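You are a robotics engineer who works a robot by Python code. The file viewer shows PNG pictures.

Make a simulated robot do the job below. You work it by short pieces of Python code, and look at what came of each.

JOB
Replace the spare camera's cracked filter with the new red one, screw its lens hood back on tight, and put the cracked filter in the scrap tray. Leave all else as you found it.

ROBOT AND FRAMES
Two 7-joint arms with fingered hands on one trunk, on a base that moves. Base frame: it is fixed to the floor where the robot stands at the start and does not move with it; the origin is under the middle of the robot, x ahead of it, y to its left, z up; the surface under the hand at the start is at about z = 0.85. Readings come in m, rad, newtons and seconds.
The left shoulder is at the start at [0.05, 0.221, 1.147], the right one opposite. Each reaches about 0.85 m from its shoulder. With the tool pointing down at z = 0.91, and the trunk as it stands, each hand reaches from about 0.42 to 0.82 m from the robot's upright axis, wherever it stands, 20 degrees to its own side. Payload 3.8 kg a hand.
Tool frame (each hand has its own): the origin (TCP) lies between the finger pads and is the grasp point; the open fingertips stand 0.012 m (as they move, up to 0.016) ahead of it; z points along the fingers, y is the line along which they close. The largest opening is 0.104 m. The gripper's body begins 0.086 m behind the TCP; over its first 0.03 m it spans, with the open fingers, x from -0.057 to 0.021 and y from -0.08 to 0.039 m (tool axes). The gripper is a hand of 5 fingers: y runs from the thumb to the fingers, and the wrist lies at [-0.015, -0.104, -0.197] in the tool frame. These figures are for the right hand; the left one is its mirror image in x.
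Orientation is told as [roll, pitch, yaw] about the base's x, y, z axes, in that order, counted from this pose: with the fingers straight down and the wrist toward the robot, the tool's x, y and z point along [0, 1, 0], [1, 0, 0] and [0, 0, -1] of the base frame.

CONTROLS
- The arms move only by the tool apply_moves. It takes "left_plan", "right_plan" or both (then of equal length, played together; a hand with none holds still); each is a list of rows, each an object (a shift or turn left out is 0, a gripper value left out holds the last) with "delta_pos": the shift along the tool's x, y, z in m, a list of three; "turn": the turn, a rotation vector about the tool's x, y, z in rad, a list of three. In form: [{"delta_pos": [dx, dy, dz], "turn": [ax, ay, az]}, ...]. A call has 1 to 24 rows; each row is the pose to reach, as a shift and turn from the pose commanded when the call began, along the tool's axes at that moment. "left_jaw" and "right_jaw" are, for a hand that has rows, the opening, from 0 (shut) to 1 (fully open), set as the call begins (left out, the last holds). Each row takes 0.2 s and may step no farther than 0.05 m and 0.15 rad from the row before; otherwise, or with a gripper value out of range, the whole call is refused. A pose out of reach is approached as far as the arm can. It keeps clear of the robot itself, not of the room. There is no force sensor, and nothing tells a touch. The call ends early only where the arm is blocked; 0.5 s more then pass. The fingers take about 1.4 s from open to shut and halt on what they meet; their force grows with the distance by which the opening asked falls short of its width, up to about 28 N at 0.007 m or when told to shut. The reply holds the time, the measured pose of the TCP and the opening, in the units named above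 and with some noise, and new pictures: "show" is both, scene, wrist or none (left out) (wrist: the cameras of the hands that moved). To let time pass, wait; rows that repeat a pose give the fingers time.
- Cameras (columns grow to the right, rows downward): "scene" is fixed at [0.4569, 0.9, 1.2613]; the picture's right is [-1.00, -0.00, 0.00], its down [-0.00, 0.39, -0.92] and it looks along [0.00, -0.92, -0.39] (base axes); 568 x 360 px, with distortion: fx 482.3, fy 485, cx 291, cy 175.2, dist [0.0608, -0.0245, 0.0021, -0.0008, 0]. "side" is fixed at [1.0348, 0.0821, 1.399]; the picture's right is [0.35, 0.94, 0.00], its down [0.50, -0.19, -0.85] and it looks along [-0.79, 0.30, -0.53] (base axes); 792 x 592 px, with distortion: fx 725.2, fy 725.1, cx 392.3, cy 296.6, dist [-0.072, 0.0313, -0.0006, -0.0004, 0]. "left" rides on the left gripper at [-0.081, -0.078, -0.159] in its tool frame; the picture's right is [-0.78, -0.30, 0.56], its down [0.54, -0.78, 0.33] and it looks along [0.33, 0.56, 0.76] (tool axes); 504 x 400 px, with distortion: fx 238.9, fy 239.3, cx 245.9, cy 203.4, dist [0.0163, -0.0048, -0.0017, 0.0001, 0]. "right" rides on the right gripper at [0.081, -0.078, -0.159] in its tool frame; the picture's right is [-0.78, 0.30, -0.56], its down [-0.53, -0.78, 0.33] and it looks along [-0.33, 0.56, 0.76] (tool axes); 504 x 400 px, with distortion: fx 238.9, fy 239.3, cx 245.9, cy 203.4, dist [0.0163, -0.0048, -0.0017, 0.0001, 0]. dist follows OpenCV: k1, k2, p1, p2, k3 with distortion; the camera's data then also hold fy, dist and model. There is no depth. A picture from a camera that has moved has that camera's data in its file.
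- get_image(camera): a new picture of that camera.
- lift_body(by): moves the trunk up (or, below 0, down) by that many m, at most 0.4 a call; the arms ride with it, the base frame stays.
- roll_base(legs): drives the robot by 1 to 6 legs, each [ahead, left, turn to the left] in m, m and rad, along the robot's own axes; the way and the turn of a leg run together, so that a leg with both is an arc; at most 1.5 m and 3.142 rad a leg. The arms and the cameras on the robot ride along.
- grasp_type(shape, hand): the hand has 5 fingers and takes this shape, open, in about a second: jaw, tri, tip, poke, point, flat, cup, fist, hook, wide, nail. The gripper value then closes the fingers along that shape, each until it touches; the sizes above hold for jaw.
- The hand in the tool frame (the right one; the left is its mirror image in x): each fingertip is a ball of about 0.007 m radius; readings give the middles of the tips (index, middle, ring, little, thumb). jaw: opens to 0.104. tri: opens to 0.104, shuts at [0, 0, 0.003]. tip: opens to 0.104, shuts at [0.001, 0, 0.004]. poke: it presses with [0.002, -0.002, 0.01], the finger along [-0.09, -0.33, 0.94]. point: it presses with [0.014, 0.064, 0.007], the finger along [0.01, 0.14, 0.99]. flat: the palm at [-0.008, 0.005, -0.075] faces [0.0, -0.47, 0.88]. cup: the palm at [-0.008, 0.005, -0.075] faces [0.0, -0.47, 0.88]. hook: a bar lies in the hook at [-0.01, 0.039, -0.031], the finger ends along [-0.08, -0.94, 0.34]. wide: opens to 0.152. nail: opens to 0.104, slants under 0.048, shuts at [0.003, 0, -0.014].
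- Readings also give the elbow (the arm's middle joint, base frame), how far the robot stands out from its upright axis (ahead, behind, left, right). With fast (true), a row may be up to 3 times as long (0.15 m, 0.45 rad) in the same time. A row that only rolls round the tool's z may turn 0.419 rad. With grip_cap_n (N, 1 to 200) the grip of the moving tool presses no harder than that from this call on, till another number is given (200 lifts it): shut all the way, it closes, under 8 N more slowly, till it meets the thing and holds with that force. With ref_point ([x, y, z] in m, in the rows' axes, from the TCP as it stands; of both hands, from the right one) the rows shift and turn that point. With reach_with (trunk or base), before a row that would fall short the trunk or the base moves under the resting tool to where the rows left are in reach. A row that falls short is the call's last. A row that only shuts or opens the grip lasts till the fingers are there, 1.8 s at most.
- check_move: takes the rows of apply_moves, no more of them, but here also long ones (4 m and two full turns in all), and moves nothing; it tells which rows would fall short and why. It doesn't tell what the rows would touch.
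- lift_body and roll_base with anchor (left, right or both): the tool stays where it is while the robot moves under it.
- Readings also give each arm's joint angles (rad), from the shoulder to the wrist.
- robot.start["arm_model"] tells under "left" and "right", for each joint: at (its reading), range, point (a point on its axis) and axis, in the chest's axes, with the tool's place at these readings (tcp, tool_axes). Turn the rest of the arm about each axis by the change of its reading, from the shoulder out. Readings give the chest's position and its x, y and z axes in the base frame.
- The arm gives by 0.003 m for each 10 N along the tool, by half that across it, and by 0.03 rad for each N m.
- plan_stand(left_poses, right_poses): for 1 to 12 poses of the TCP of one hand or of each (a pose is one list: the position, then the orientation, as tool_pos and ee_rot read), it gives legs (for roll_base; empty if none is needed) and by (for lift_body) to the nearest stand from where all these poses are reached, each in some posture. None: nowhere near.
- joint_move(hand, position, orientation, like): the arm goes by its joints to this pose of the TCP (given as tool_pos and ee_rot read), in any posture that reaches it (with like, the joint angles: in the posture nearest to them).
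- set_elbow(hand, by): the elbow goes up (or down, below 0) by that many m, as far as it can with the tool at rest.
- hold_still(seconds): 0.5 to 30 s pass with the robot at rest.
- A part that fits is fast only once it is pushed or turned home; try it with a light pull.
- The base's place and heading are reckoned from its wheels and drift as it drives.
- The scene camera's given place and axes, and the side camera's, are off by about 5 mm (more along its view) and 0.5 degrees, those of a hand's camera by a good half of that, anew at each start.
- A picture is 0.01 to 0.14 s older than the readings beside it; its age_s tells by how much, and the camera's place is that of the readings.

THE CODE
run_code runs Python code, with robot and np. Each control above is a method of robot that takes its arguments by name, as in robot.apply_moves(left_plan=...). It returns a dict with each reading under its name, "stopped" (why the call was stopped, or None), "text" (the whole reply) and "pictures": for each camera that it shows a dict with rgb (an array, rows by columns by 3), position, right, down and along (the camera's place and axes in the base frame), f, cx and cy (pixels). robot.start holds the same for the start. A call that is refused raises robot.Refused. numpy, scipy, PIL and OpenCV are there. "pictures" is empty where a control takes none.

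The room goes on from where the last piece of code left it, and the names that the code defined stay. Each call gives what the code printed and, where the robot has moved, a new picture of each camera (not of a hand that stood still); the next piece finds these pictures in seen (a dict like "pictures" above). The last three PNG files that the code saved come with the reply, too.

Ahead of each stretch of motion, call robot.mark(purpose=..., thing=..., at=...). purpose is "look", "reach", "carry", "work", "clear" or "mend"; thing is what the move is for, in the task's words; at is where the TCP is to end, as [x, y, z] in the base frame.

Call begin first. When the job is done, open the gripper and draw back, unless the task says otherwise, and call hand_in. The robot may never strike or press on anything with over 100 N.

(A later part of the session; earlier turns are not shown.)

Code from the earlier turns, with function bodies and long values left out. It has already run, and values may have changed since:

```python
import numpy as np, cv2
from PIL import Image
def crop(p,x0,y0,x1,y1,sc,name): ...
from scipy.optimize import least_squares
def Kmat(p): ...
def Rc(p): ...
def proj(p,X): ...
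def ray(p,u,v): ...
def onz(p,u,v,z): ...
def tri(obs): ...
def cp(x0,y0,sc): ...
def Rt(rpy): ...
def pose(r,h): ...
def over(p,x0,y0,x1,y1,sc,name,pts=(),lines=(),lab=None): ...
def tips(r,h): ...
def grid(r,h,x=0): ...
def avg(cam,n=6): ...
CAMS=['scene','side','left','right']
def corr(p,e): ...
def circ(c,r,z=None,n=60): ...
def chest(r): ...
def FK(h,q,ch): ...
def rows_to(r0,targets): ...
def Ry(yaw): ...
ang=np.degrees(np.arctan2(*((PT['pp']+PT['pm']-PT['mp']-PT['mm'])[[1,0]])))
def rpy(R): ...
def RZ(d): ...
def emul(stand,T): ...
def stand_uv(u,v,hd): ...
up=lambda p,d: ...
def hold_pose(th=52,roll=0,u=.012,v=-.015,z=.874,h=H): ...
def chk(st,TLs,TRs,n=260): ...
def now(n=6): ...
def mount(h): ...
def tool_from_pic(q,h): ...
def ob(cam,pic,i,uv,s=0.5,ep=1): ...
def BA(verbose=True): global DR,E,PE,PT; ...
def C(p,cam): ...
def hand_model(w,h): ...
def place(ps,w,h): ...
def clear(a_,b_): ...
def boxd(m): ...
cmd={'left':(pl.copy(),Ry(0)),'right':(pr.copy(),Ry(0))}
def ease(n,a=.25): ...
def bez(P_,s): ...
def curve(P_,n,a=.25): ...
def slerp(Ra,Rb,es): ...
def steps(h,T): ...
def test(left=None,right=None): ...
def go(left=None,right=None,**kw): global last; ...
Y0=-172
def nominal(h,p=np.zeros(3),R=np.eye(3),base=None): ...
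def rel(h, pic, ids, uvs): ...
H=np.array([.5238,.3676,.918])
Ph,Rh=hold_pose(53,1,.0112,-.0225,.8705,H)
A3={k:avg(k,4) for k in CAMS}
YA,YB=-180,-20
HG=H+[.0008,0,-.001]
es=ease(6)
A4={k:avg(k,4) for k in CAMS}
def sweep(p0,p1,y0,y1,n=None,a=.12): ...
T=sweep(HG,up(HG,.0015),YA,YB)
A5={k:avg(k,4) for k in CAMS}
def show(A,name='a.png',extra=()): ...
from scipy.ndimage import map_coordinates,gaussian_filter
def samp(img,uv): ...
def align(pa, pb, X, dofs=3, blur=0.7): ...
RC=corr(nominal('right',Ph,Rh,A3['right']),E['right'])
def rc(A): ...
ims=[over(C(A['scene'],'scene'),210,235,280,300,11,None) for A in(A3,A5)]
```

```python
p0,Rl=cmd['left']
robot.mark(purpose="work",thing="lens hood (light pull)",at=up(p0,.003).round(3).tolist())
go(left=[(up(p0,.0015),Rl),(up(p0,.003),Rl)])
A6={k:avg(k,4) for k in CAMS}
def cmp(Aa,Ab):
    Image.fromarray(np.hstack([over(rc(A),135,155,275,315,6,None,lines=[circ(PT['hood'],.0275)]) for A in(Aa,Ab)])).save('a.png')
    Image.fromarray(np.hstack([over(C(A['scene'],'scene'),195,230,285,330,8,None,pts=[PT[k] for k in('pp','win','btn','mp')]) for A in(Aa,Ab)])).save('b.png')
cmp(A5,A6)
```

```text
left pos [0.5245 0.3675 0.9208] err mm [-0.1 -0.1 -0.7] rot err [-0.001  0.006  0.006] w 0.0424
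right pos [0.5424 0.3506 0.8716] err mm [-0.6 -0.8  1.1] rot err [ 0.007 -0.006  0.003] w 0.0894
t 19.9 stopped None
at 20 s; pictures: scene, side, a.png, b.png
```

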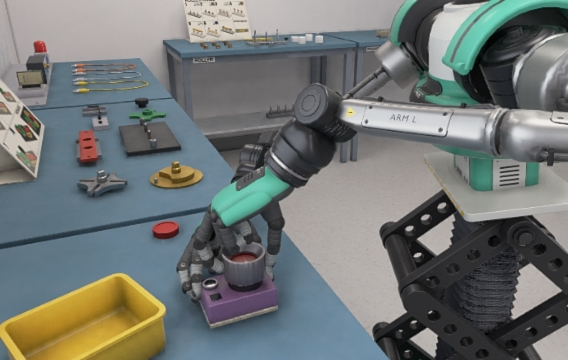

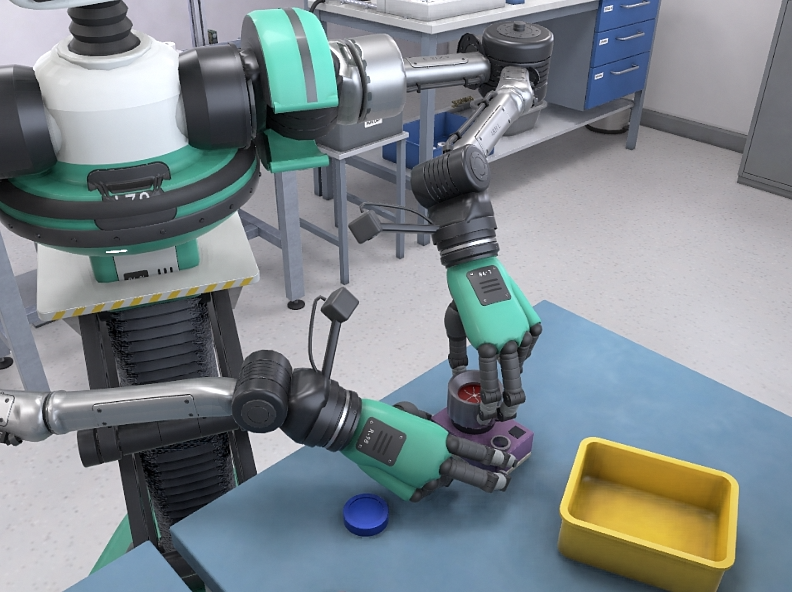

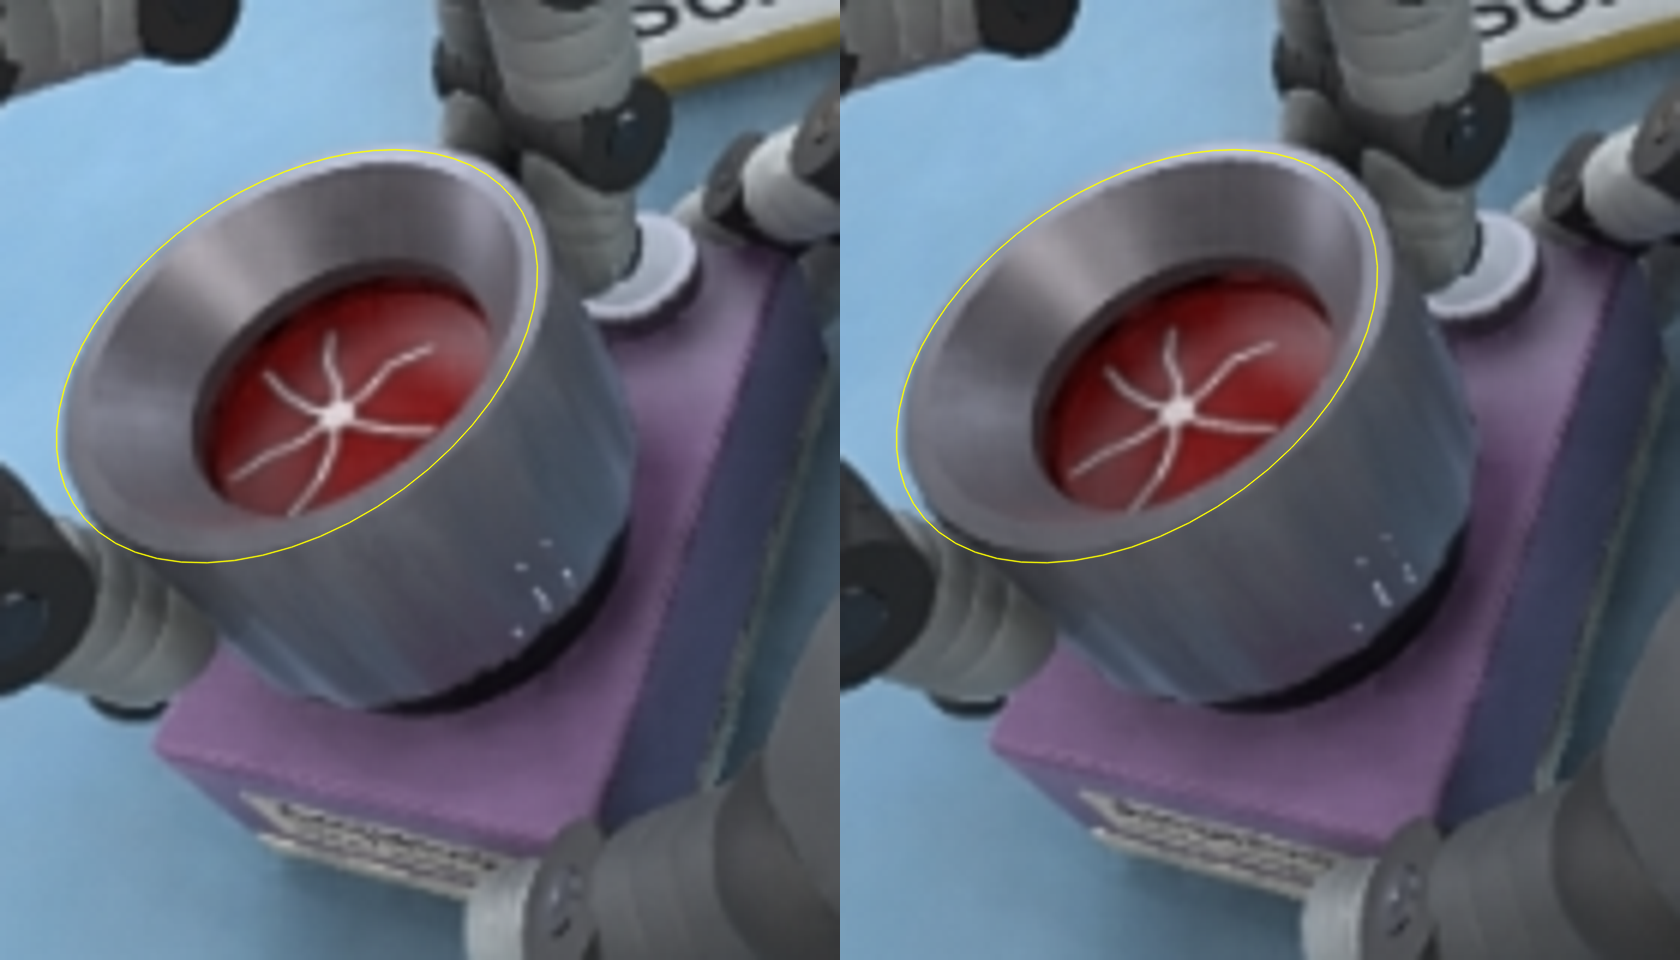

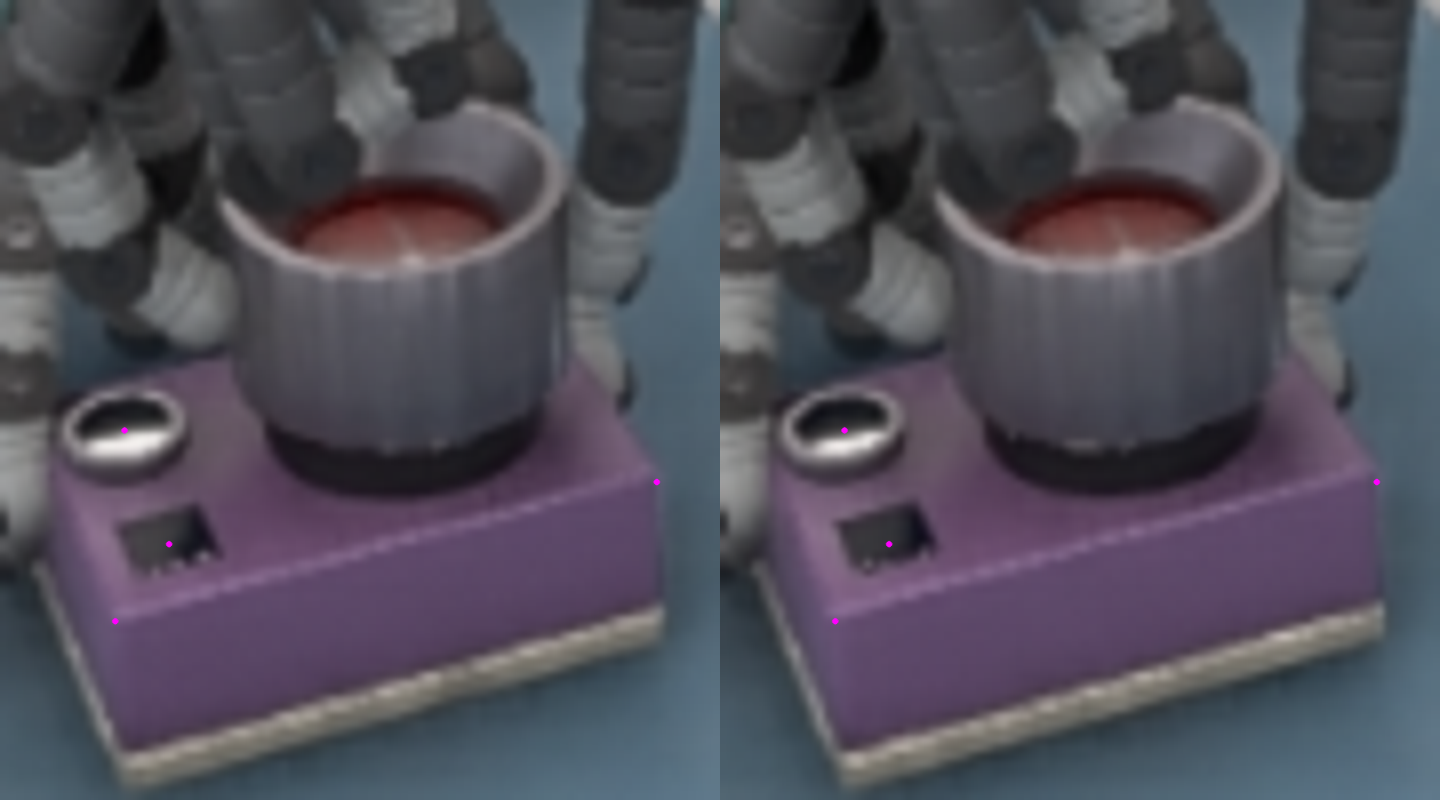

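```python
def roll(p,y0,y1,step=.24):
    n=int(np.ceil(np.radians(abs(y1-y0))/step));return [(p,Ry(ang+y0+(y1-y0)*e)) for e in ease(n,.2)]
G1=up(HG,.0012)
robot.mark(purpose="reach",thing="lens hood (new grip for the next stroke)",at=G1.round(3).tolist())
go(left=[(G1,Rl)])
go(left=[cmd['left']],left_jaw=0.70)
go(left=roll(G1,YB,YA))
go(left=[cmd['left']],left_jaw=0.0);print(last['left_fingertips'])
A7={k:avg(k,3) for k in CAMS}
robot.mark(purpose="work",thing="lens hood (unscrew)",at=up(G1,.004).round(3).tolist())
T=sweep(G1,up(G1,.0012),YA,YB)
T=T+[(up(T[-1][0],.003),T[-1][1])]
go(left=T);print(last['left_fingertips'])
A8={k:avg(k,4) for k in CAMS}
cmp(A5,A8)
```

```text
left pos [0.5245 0.3669 0.9191] err mm [-0.1 -0.7  0.9] rot err [-0.001  0.001  0.005] w 0.0424
right pos [0.5421 0.3505 0.8714] err mm [-0.9 -0.9  0.9] rot err [ 0.006 -0.008  0.003] w 0.0894
t 20.4 stopped None
left pos [0.5242 0.3665 0.9191] err mm [-0.4 -1.1  0.9] rot err [0.001 0.001 0.003] w 0.0743
right pos [0.5419 0.3508 0.8713] err mm [-1.1 -0.6  0.8] rot err [ 0.005 -0.006  0.001] w 0.0894
t 21.9 stopped None
left pos [0.5251 0.3673 0.9198] err mm [ 0.5 -0.3  1.6] rot err [0.001 0.    0.003] w 0.0743
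right pos [0.5421 0.3508 0.8713] err mm [-0.9 -0.6  0.8] rot err [ 0.004 -0.005  0.001] w 0.0899
t 24.8 stopped None
left pos [0.5253 0.3668 0.9195] err mm [ 0.7 -0.8  1.3] rot err [0.001 0.    0.001] w 0.0454
right pos [0.5422 0.3509 0.8712] err mm [-0.8 -0.5  0.7] rot err [ 0.006 -0.006  0.002] w 0.0895
t 26.5 stopped None
[[-0.01, 0.0317, 0.0045], [0.0097, 0.0315, 0.0039], [0.0255, -0.007, -0.0597], [0.0359, -0.0086, -0.0656], [-0.0003, -0.0332, 0.0026]]
left pos [0.5241 0.3686 0.9209] err mm [-0.5  1.  -1.5] rot err [-0.001  0.001  0.004] w 0.0419
right pos [0.5423 0.3506 0.8715] err mm [-0.7 -0.8  1. ] rot err [ 0.006 -0.006  0.002] w 0.0895
t 31.6 stopped None
[[-0.01, 0.0317, 0.0045], [0.0097, 0.0315, 0.0039], [0.0248, -0.0044, -0.0657], [0.037, -0.0043, -0.0717], [-0.0011, -0.0338, 0.0033]]
at 32 s; pictures: scene, side, a.png, b.png
```

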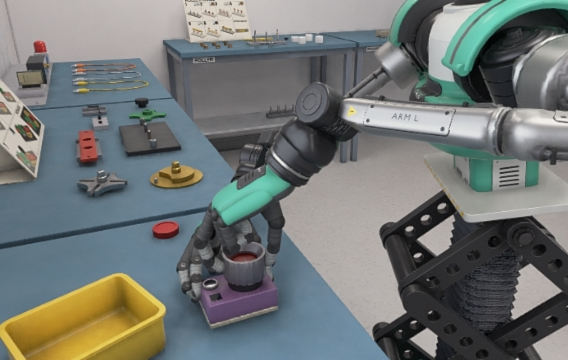

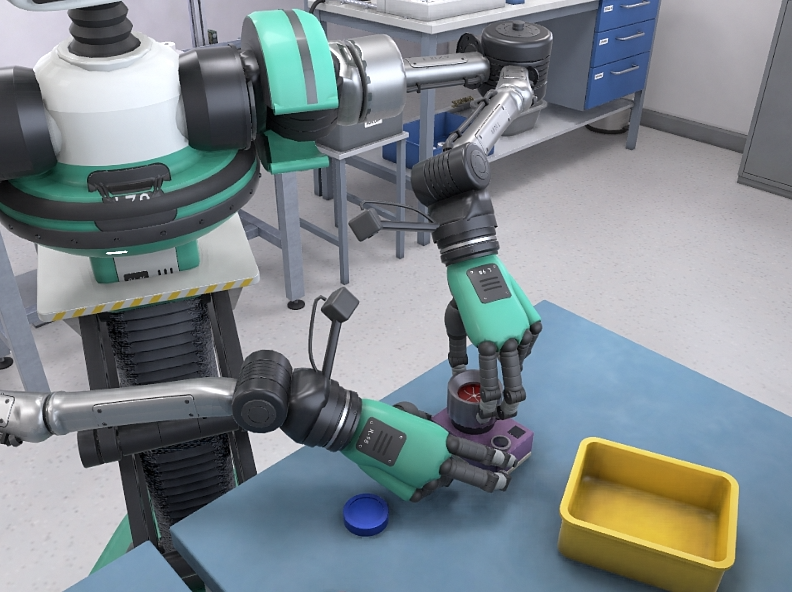

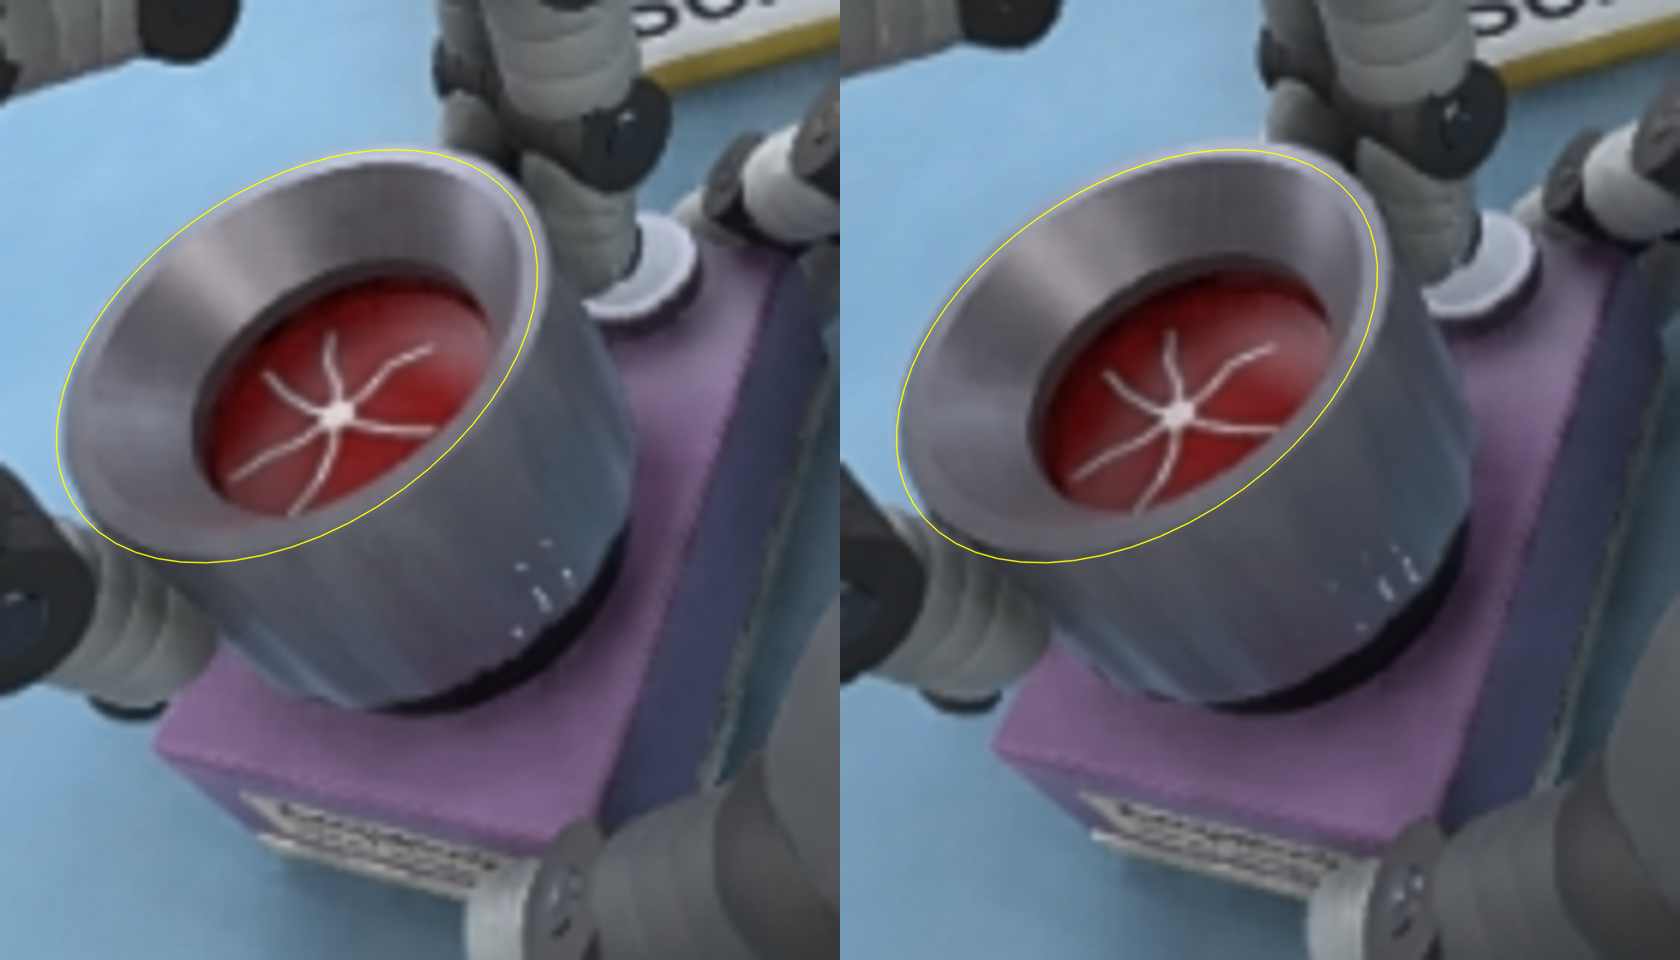

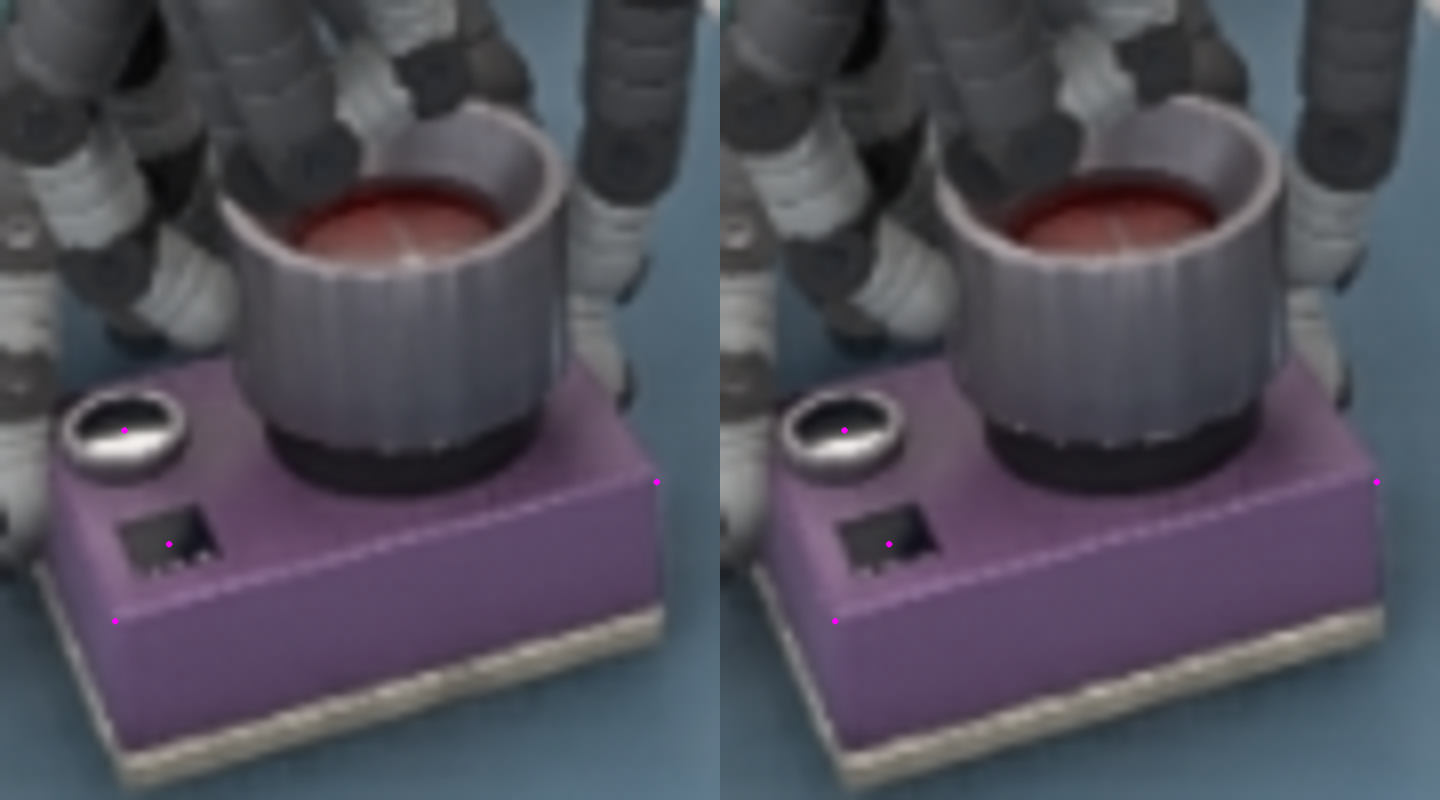

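```python
def rewind(pz,y0,y1,step=.26):
    # first row carries the small change of height, the rest only roll
    s=np.sign(y1-y0);return [(pz,Ry(ang+y0+s*7))]+roll(pz,y0+s*7,y1,step)
def stroke(p,y0,y1,rise,bias=0):
    n=int(np.ceil(np.radians(abs(y1-y0))/.133));es=ease(n,.1)
    return [(up(p,rise*e+bias*np.clip((e-.7)/.3,0,1)),Ry(ang+y0+(y1-y0)*e)) for e in es]
YA2,YB2=-190,-16
G2=up(HG,.002)
Tb=rewind(G2,YB,YA2);test(left=Tb)
sv=cmd['left'];T=stroke(G2,YA2,YB2,.001,.003);print(len(T))
robot.mark(purpose="reach",thing="lens hood (new grip for the next stroke)",at=G2.round(3).tolist())
go(left=[cmd['left']],left_jaw=0.70)
go(left=Tb);print(last['left_joint angles'])
test(left=T)
```

```text
[(np.float64(0.003), 0.304)] every row is in reach
23
left pos [0.5243 0.3678 0.9222] err mm [-0.3  0.2 -0.2] rot err [0.    0.    0.001] w 0.0741
right pos [0.5415 0.3503 0.8711] err mm [-1.5 -1.1  0.6] rot err [ 0.007 -0.006  0.001] w 0.0895
t 33.1 stopped None
left pos [0.5256 0.3662 0.9194] err mm [ 1.  -1.4  0.4] rot err [-0.004 -0.001  0.   ] w 0.0729
right pos [0.5415 0.3503 0.8711] err mm [-1.5 -1.1  0.6] rot err [ 0.007 -0.006  0.001] w 0.0896
t 36.0 stopped None
[1.508, 1.019, -1.393, 1.587, 1.962, -2.012, -2.238]
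[(np.float64(0.001), 0.143)] every row is in reach
at 36 s; pictures: scene, left, side
```

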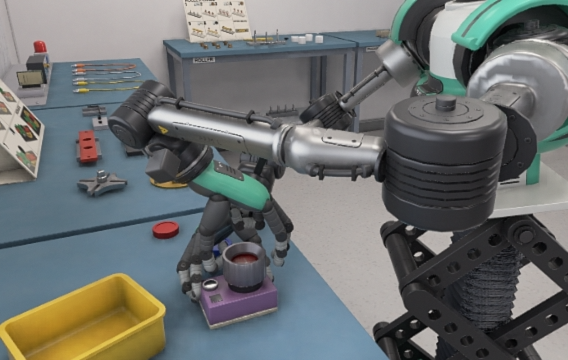

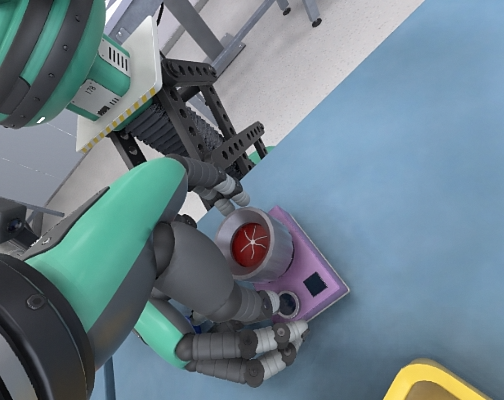

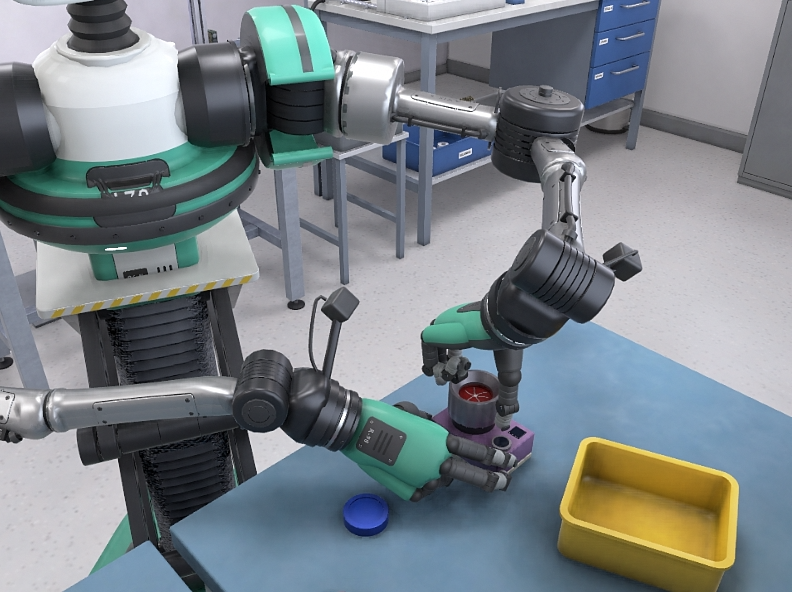

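```python
go(left=[cmd['left']],left_jaw=0.0);print(last['left_fingertips'])
robot.mark(purpose="work",thing="lens hood (unscrew)",at=T[-1][0].round(3).tolist())
go(left=T);print(last['left_fingertips'])
A9={k:avg(k,4) for k in CAMS}
cmp(A8,A9)
```

```text
left pos [0.5257 0.3663 0.9193] err mm [ 1.1 -1.3  0.3] rot err [-0.002 -0.     0.002] w 0.0503
right pos [0.5415 0.3504 0.8711] err mm [-1.5 -1.   0.6] rot err [ 0.007 -0.006  0.001] w 0.0896
t 37.3 stopped None
[[-0.0088, 0.0324, 0.0041], [0.0081, 0.0312, 0.0037], [0.0247, -0.0074, -0.057], [0.0371, -0.0084, -0.0626], [0.0003, -0.0331, 0.003]]
left pos [0.5247 0.3699 0.9217] err mm [ 0.1  2.3 -1.3] rot err [-0.003  0.004  0.001] w 0.0427
right pos [0.5428 0.3497 0.8722] err mm [-0.2 -1.7  1.7] rot err [ 0.007 -0.008  0.005] w 0.0892
t 42.4 stopped None
[[-0.0088, 0.0324, 0.0041], [0.0081, 0.0312, 0.0037], [0.0248, -0.0051, -0.065], [0.0372, -0.0053, -0.0711], [0.0005, -0.0327, 0.0029]]
at 42 s; pictures: scene, left, side, a.png, b.png
```

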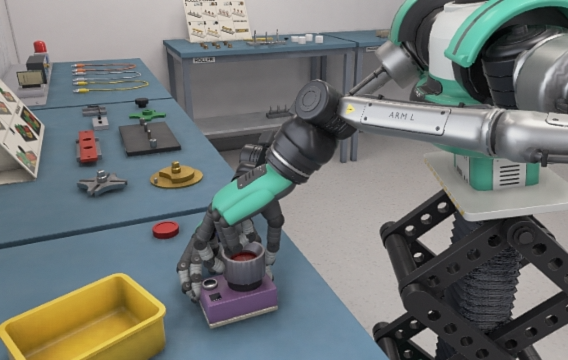

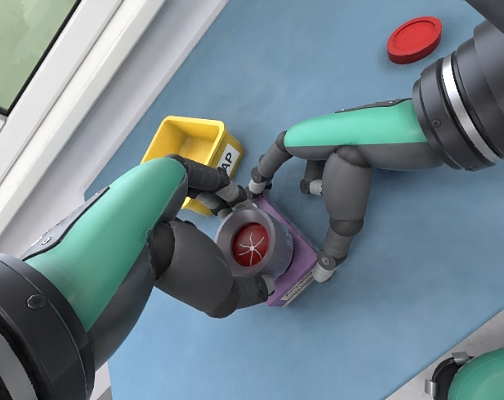

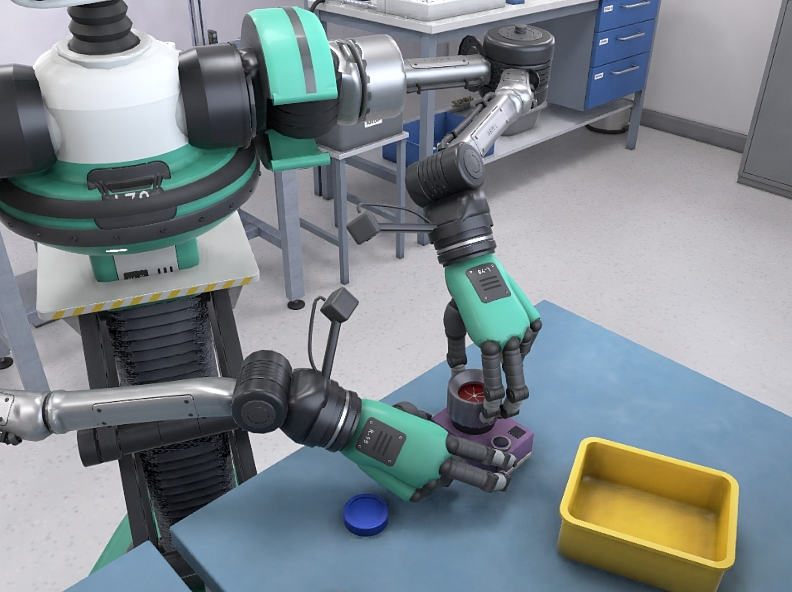

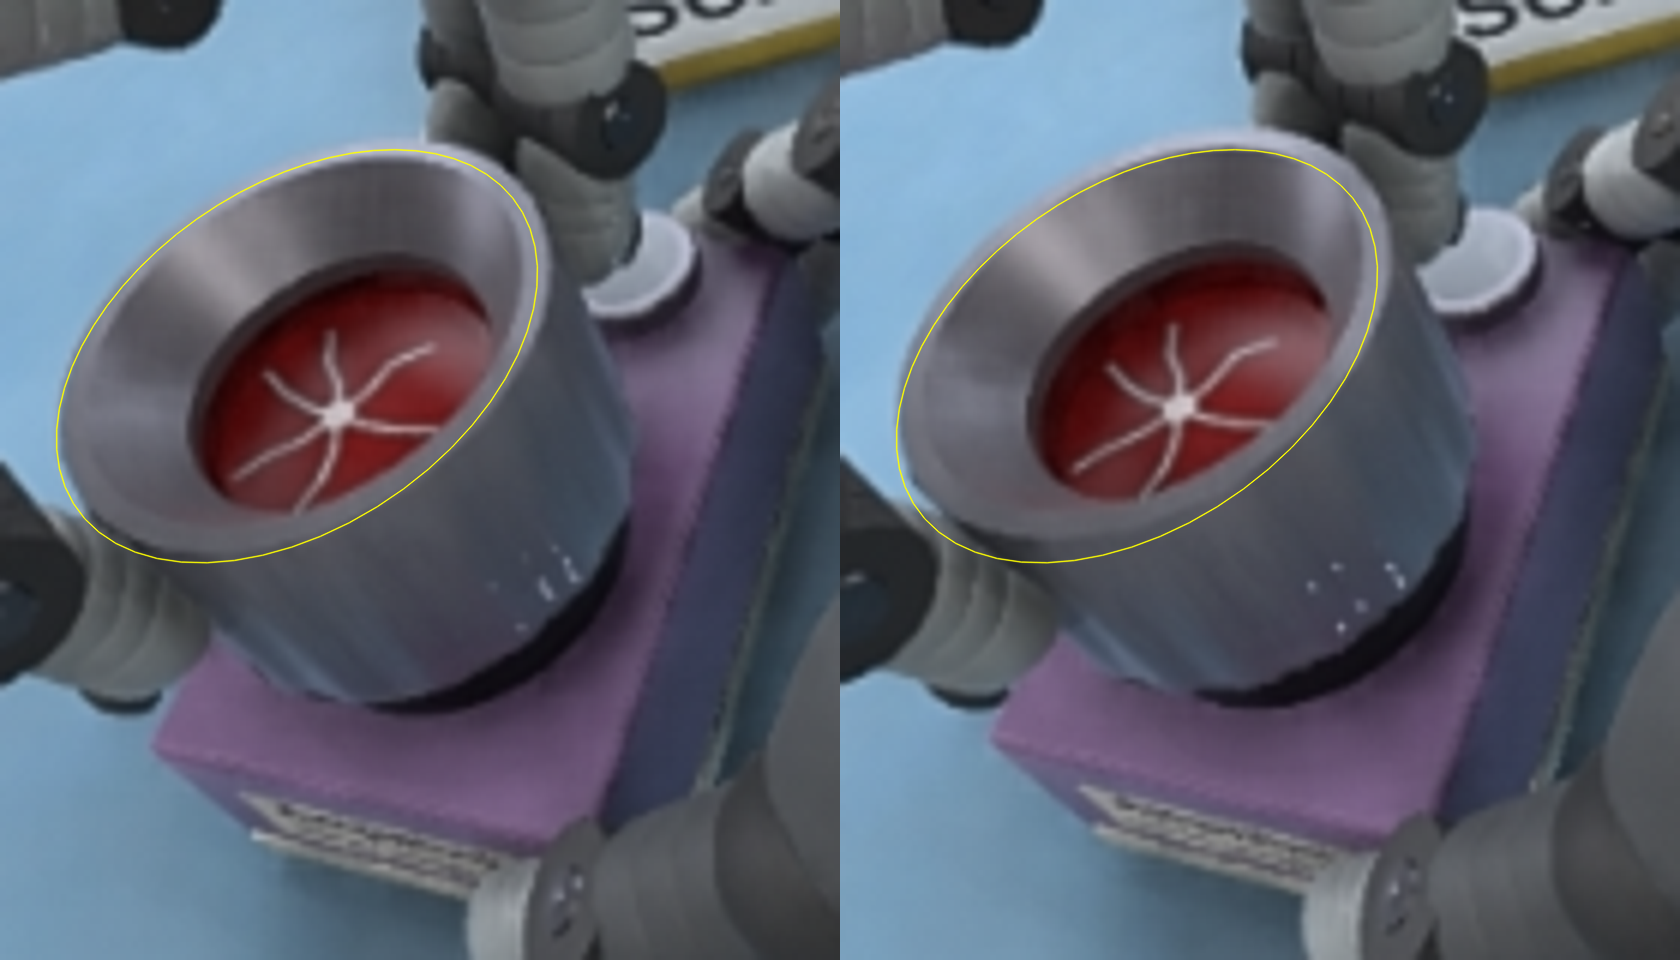

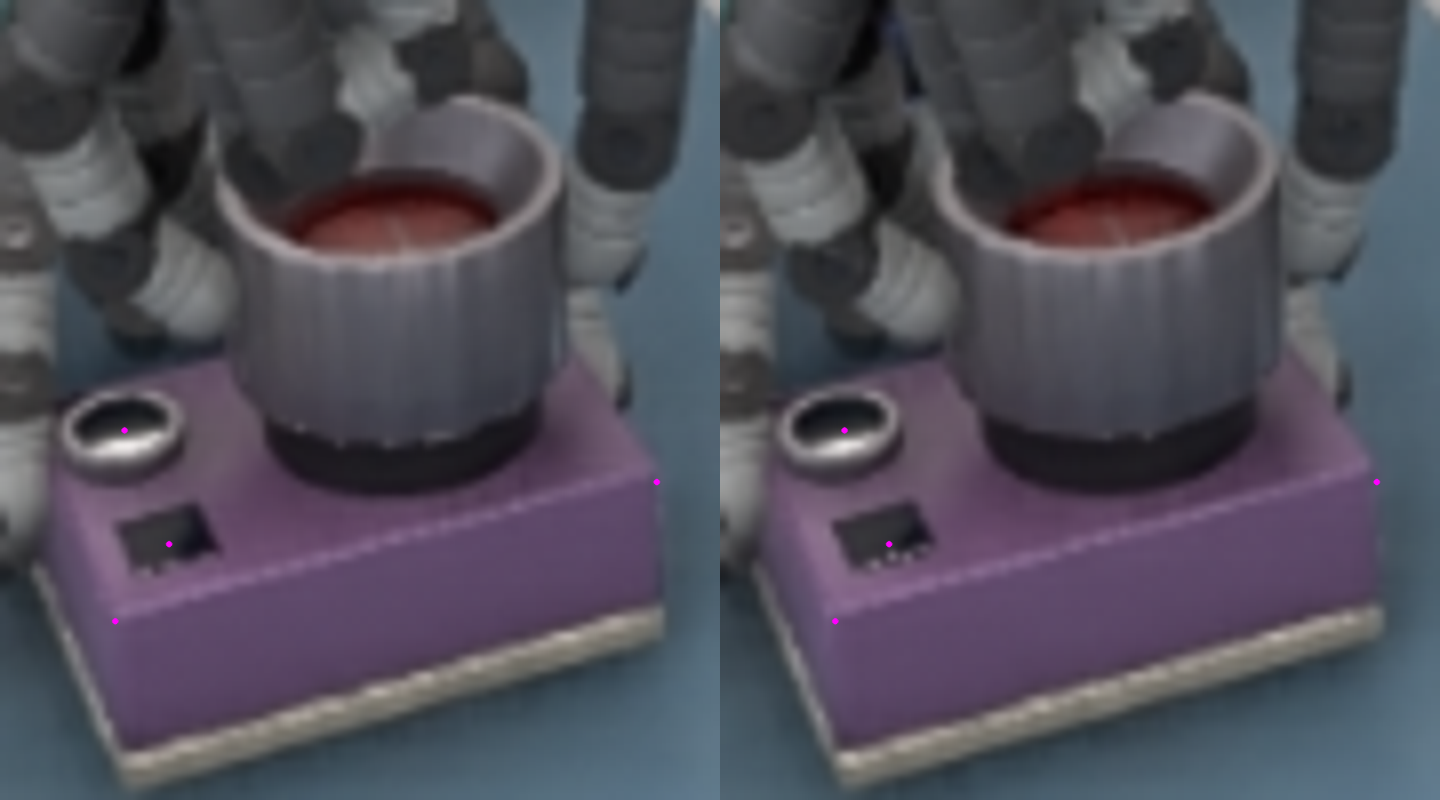

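```python
def arc(r_,z0,z1,a0,a1,c_=None,nz=25,na=25):
    c_=PT['hood'] if c_ is None else c_
    return np.array([[c_[0]+r_*np.cos(t),c_[1]+r_*np.sin(t),z] for t in np.radians(np.linspace(a0,a1,na)) for z in np.linspace(z0,z1,nz)])
def prof(A,cam,r_,z0,z1,a0,a1):
    p=C(A[cam],cam) if cam!='right' else rc(A);zz=np.linspace(z0,z1,161)
    return zz,samp(p['rgb'],proj(p,arc(r_,z0,z1,a0,a1,nz=161))).reshape(25,161,3).mean(0)
def edges(A):
    zz,s=prof(A,'scene',.0235,.878,.900,70,120);g=s.mean(1);i=g.argmin();lo=g[i]
    a_=np.interp((lo+g[max(i-45,0)])/2,g[i::-1][:46],zz[i::-1][:46]);j=min(i+45,160)
    b_=np.interp((lo+g[j])/2,g[i:j+1],zz[i:j+1])
    zz,s=prof(A,'scene',.0265,.922,.94,75,105);g=s[:,1];k=g.argmax()
    return np.round([a_*1e3,b_*1e3,(b_-a_)*1e3,zz[k]*1e3,(zz[k]-a_)*1e3],2)
for nm,A in(('start',A3),('1',A5),('1 pull',A6),('1 rest',A7),('2',A8),('3',A9)): print(nm,edges(A))
```

```text
start [885.24 892.93   7.69 929.54  44.3 ]
1 [886.16 894.57   8.41 931.11  44.95]
1 pull [887.59 895.73   8.13 932.24  44.64]
1 rest [885.09 893.23   8.13 928.3   43.21]
2 [888.28 896.45   8.18 932.58  44.3 ]
3 [894.02 897.9    3.88 933.81  39.79]
at 42 s; pictures: none, as the robot has not moved
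```

```python
def grad(A):
    g=gaussian_filter(np.log(A['right']['rgb']+10),(.8,.8,0));gy,gx=np.gradient(g,axis=(0,1));return np.sqrt((gx**2+gy**2).sum(2))
def crackc(A):
    im=A['right']['rgb'][215:236,180:201];w=np.clip(im[...,1]-.7*im[...,1].max(),0,None)
    w=gaussian_filter(im[...,1],1.2);j=np.unravel_index(w.argmax(),w.shape);m=np.clip(w-.85*w.max(),0,None)
    yy,xx=np.mgrid[:21,:21];return np.array([(m*xx).sum()/m.sum()+180,(m*yy).sum()/m.sum()+215])
def nearedge(A):
    # red / grey boundary at the near rim, along its normal
    im=A['right']['rgb'];red_=(im[...,0]-im[...,1])/(im[...,0]+im[...,1]+10);out=[]
    for x in(192,195,198,201,204):
        col=red_[222:250,x];i=np.where(col>.25)[0].max();out.append(222+i+(col[i]-.25)/(col[i]-col[i+1]))
    return np.polyfit([192,195,198,201,204],out,1)
Xn=onz(RC,198,235,.929);dv=proj(RC,up(Xn,.001))[0]-proj(RC,Xn)[0]
for nm,A in(('start',A3),('1',A5),('1 pull',A6),('2',A8),('3',A9)):
    c_=crackc(A);k,b0=nearedge(A);d=k*c_[0]+b0-c_[1];print(nm,c_.round(2),round(d,2),'mm',round(d/(dv[1]-k*dv[0]),2))
```

```text
start [189.4  225.35] 17.42 mm -10.23
1 [190.66 223.59] 14.72 mm -10.23
1 pull [190.82 222.95] 14.68 mm -10.43
2 [190.9  223.46] 14.06 mm -9.91
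3 [191.13 222.3 ] 13.56 mm -8.74
at 42 s; pictures: none, as the robot has not moved
```

```python
G3=up(HG,.003)
robot.mark(purpose="reach",thing="lens hood (new grip for the next stroke)",at=G3.round(3).tolist())
go(left=[cmd['left']],left_jaw=0.70)
A10={k:avg(k,4) for k in CAMS}
go(left=rewind(G3,YB2,-186))
go(left=[cmd['left']],left_jaw=0.0);print(last['left_fingertips'])
A11={k:avg(k,4) for k in CAMS}
T=stroke(G3,-186,YB2,.001,.003)
robot.mark(purpose="work",thing="lens hood (unscrew)",at=T[-1][0].round(3).tolist())
go(left=T);print(last['left_fingertips'])
A12={k:avg(k,4) for k in CAMS}
cmp(A10,A12)
```

```text
left pos [0.5236 0.3676 0.9237] err mm [-1.   0.   0.7] rot err [-0.004 -0.001 -0.002] w 0.0716
right pos [0.542  0.3502 0.8726] err mm [-1.  -1.2  2.1] rot err [ 0.005 -0.007  0.002] w 0.0893
t 44.0 stopped None
left pos [0.5242 0.3656 0.9213] err mm [-0.4 -2.   1.3] rot err [-0.004 -0.002 -0.001] w 0.0715
right pos [0.5424 0.3502 0.8725] err mm [-0.6 -1.2  2. ] rot err [ 0.006 -0.004  0.   ] w 0.0893
t 46.8 stopped None
left pos [0.5239 0.3656 0.9209] err mm [-0.7 -2.   0.9] rot err [-0.004 -0.002  0.002] w 0.0509
right pos [0.5424 0.3502 0.8725] err mm [-0.6 -1.2  2. ] rot err [ 0.006 -0.004  0.   ] w 0.0893
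t 48.1 stopped None
[[-0.009, 0.0307, 0.0038], [0.0086, 0.0312, 0.0042], [0.0245, -0.0068, -0.0569], [0.0364, -0.0083, -0.0623], [-0.0001, -0.0349, 0.0034]]
left pos [0.5252 0.3685 0.923 ] err mm [ 0.6  0.9 -1. ] rot err [-0.005 -0.001  0.004] w 0.0425
right pos [0.5418 0.35   0.8727] err mm [-1.2 -1.4  2.2] rot err [ 0.008 -0.005  0.005] w 0.0893
t 53.1 stopped None
[[-0.009, 0.0307, 0.0038], [0.0091, 0.0301, 0.0036], [0.0261, -0.0051, -0.0653], [0.0365, -0.0054, -0.0711], [-0.0015, -0.0348, 0.0038]]
at 53 s; pictures: scene, side, a.png, b.png
```

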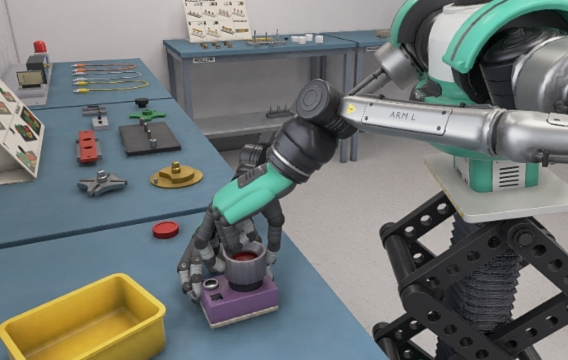

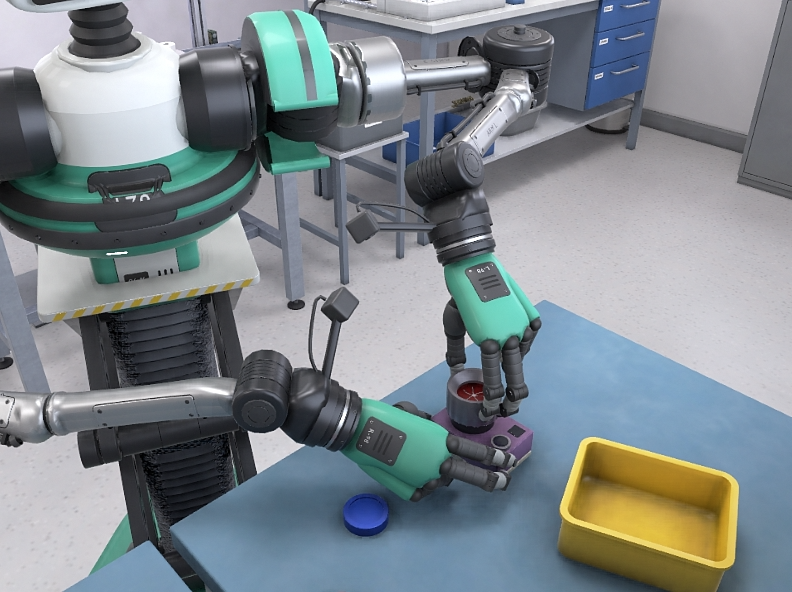

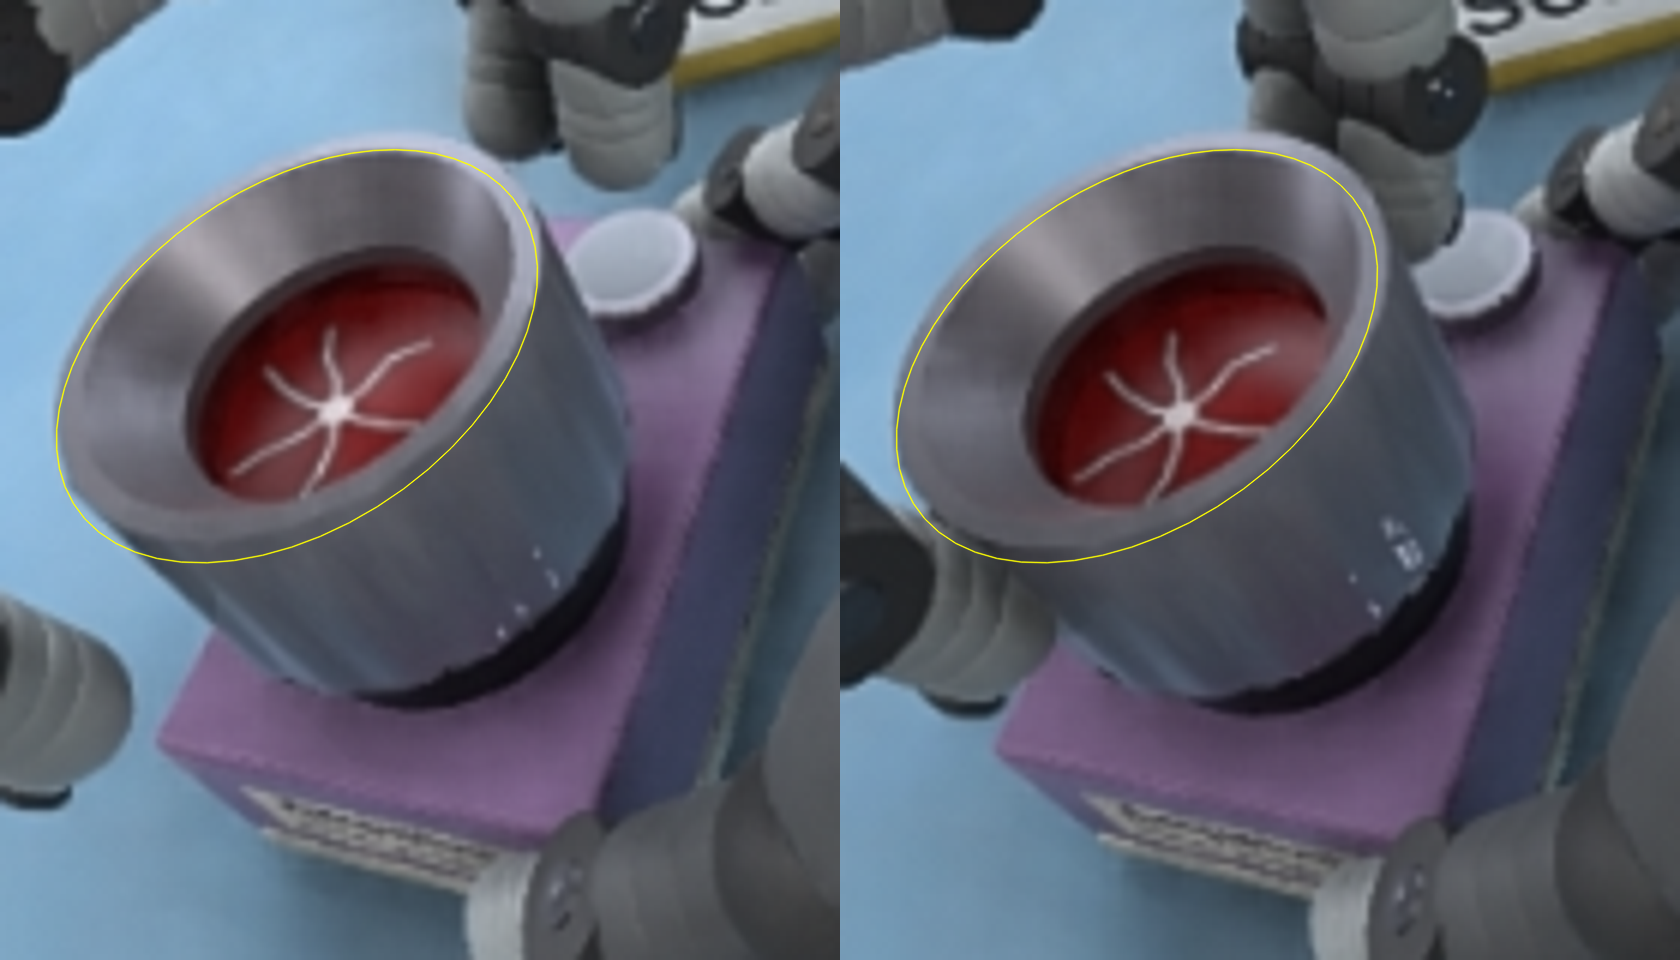

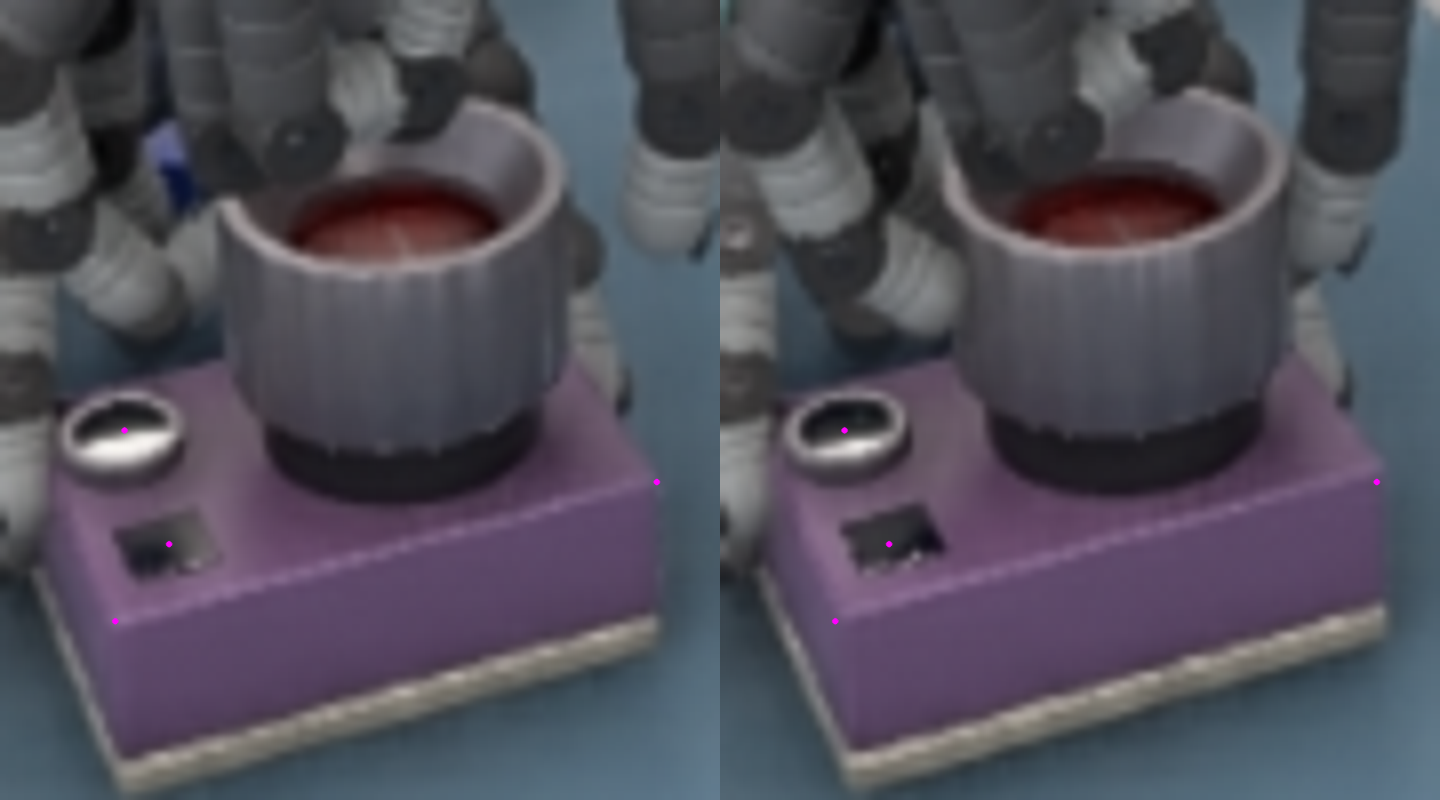

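```python
L=[circ(PT['hood'],.0275),circ(PT['hood'],.0235,.884)]
Image.fromarray(np.vstack([np.hstack([over(C(A['side'],'side'),435,358,520,445,6,None,lines=L) for A in row]) for row in((A3,A8,A9),(A10,A11,A12))])).save('a.png')
Image.fromarray(np.vstack([np.hstack([over(C(A['scene'],'scene'),210,235,280,305,7,None,lines=L) for A in row]) for row in((A3,A8,A9),(A10,A11,A12))])).save('b.png')
Image.fromarray(np.vstack([np.hstack([over(A['left'],205,195,305,295,5,None) for A in row]) for row in((A4,A5,A9),(A7,A11,A12))])).save('c.png')
```

```text
at 53 s; pictures: a.png, b.png, c.png
```

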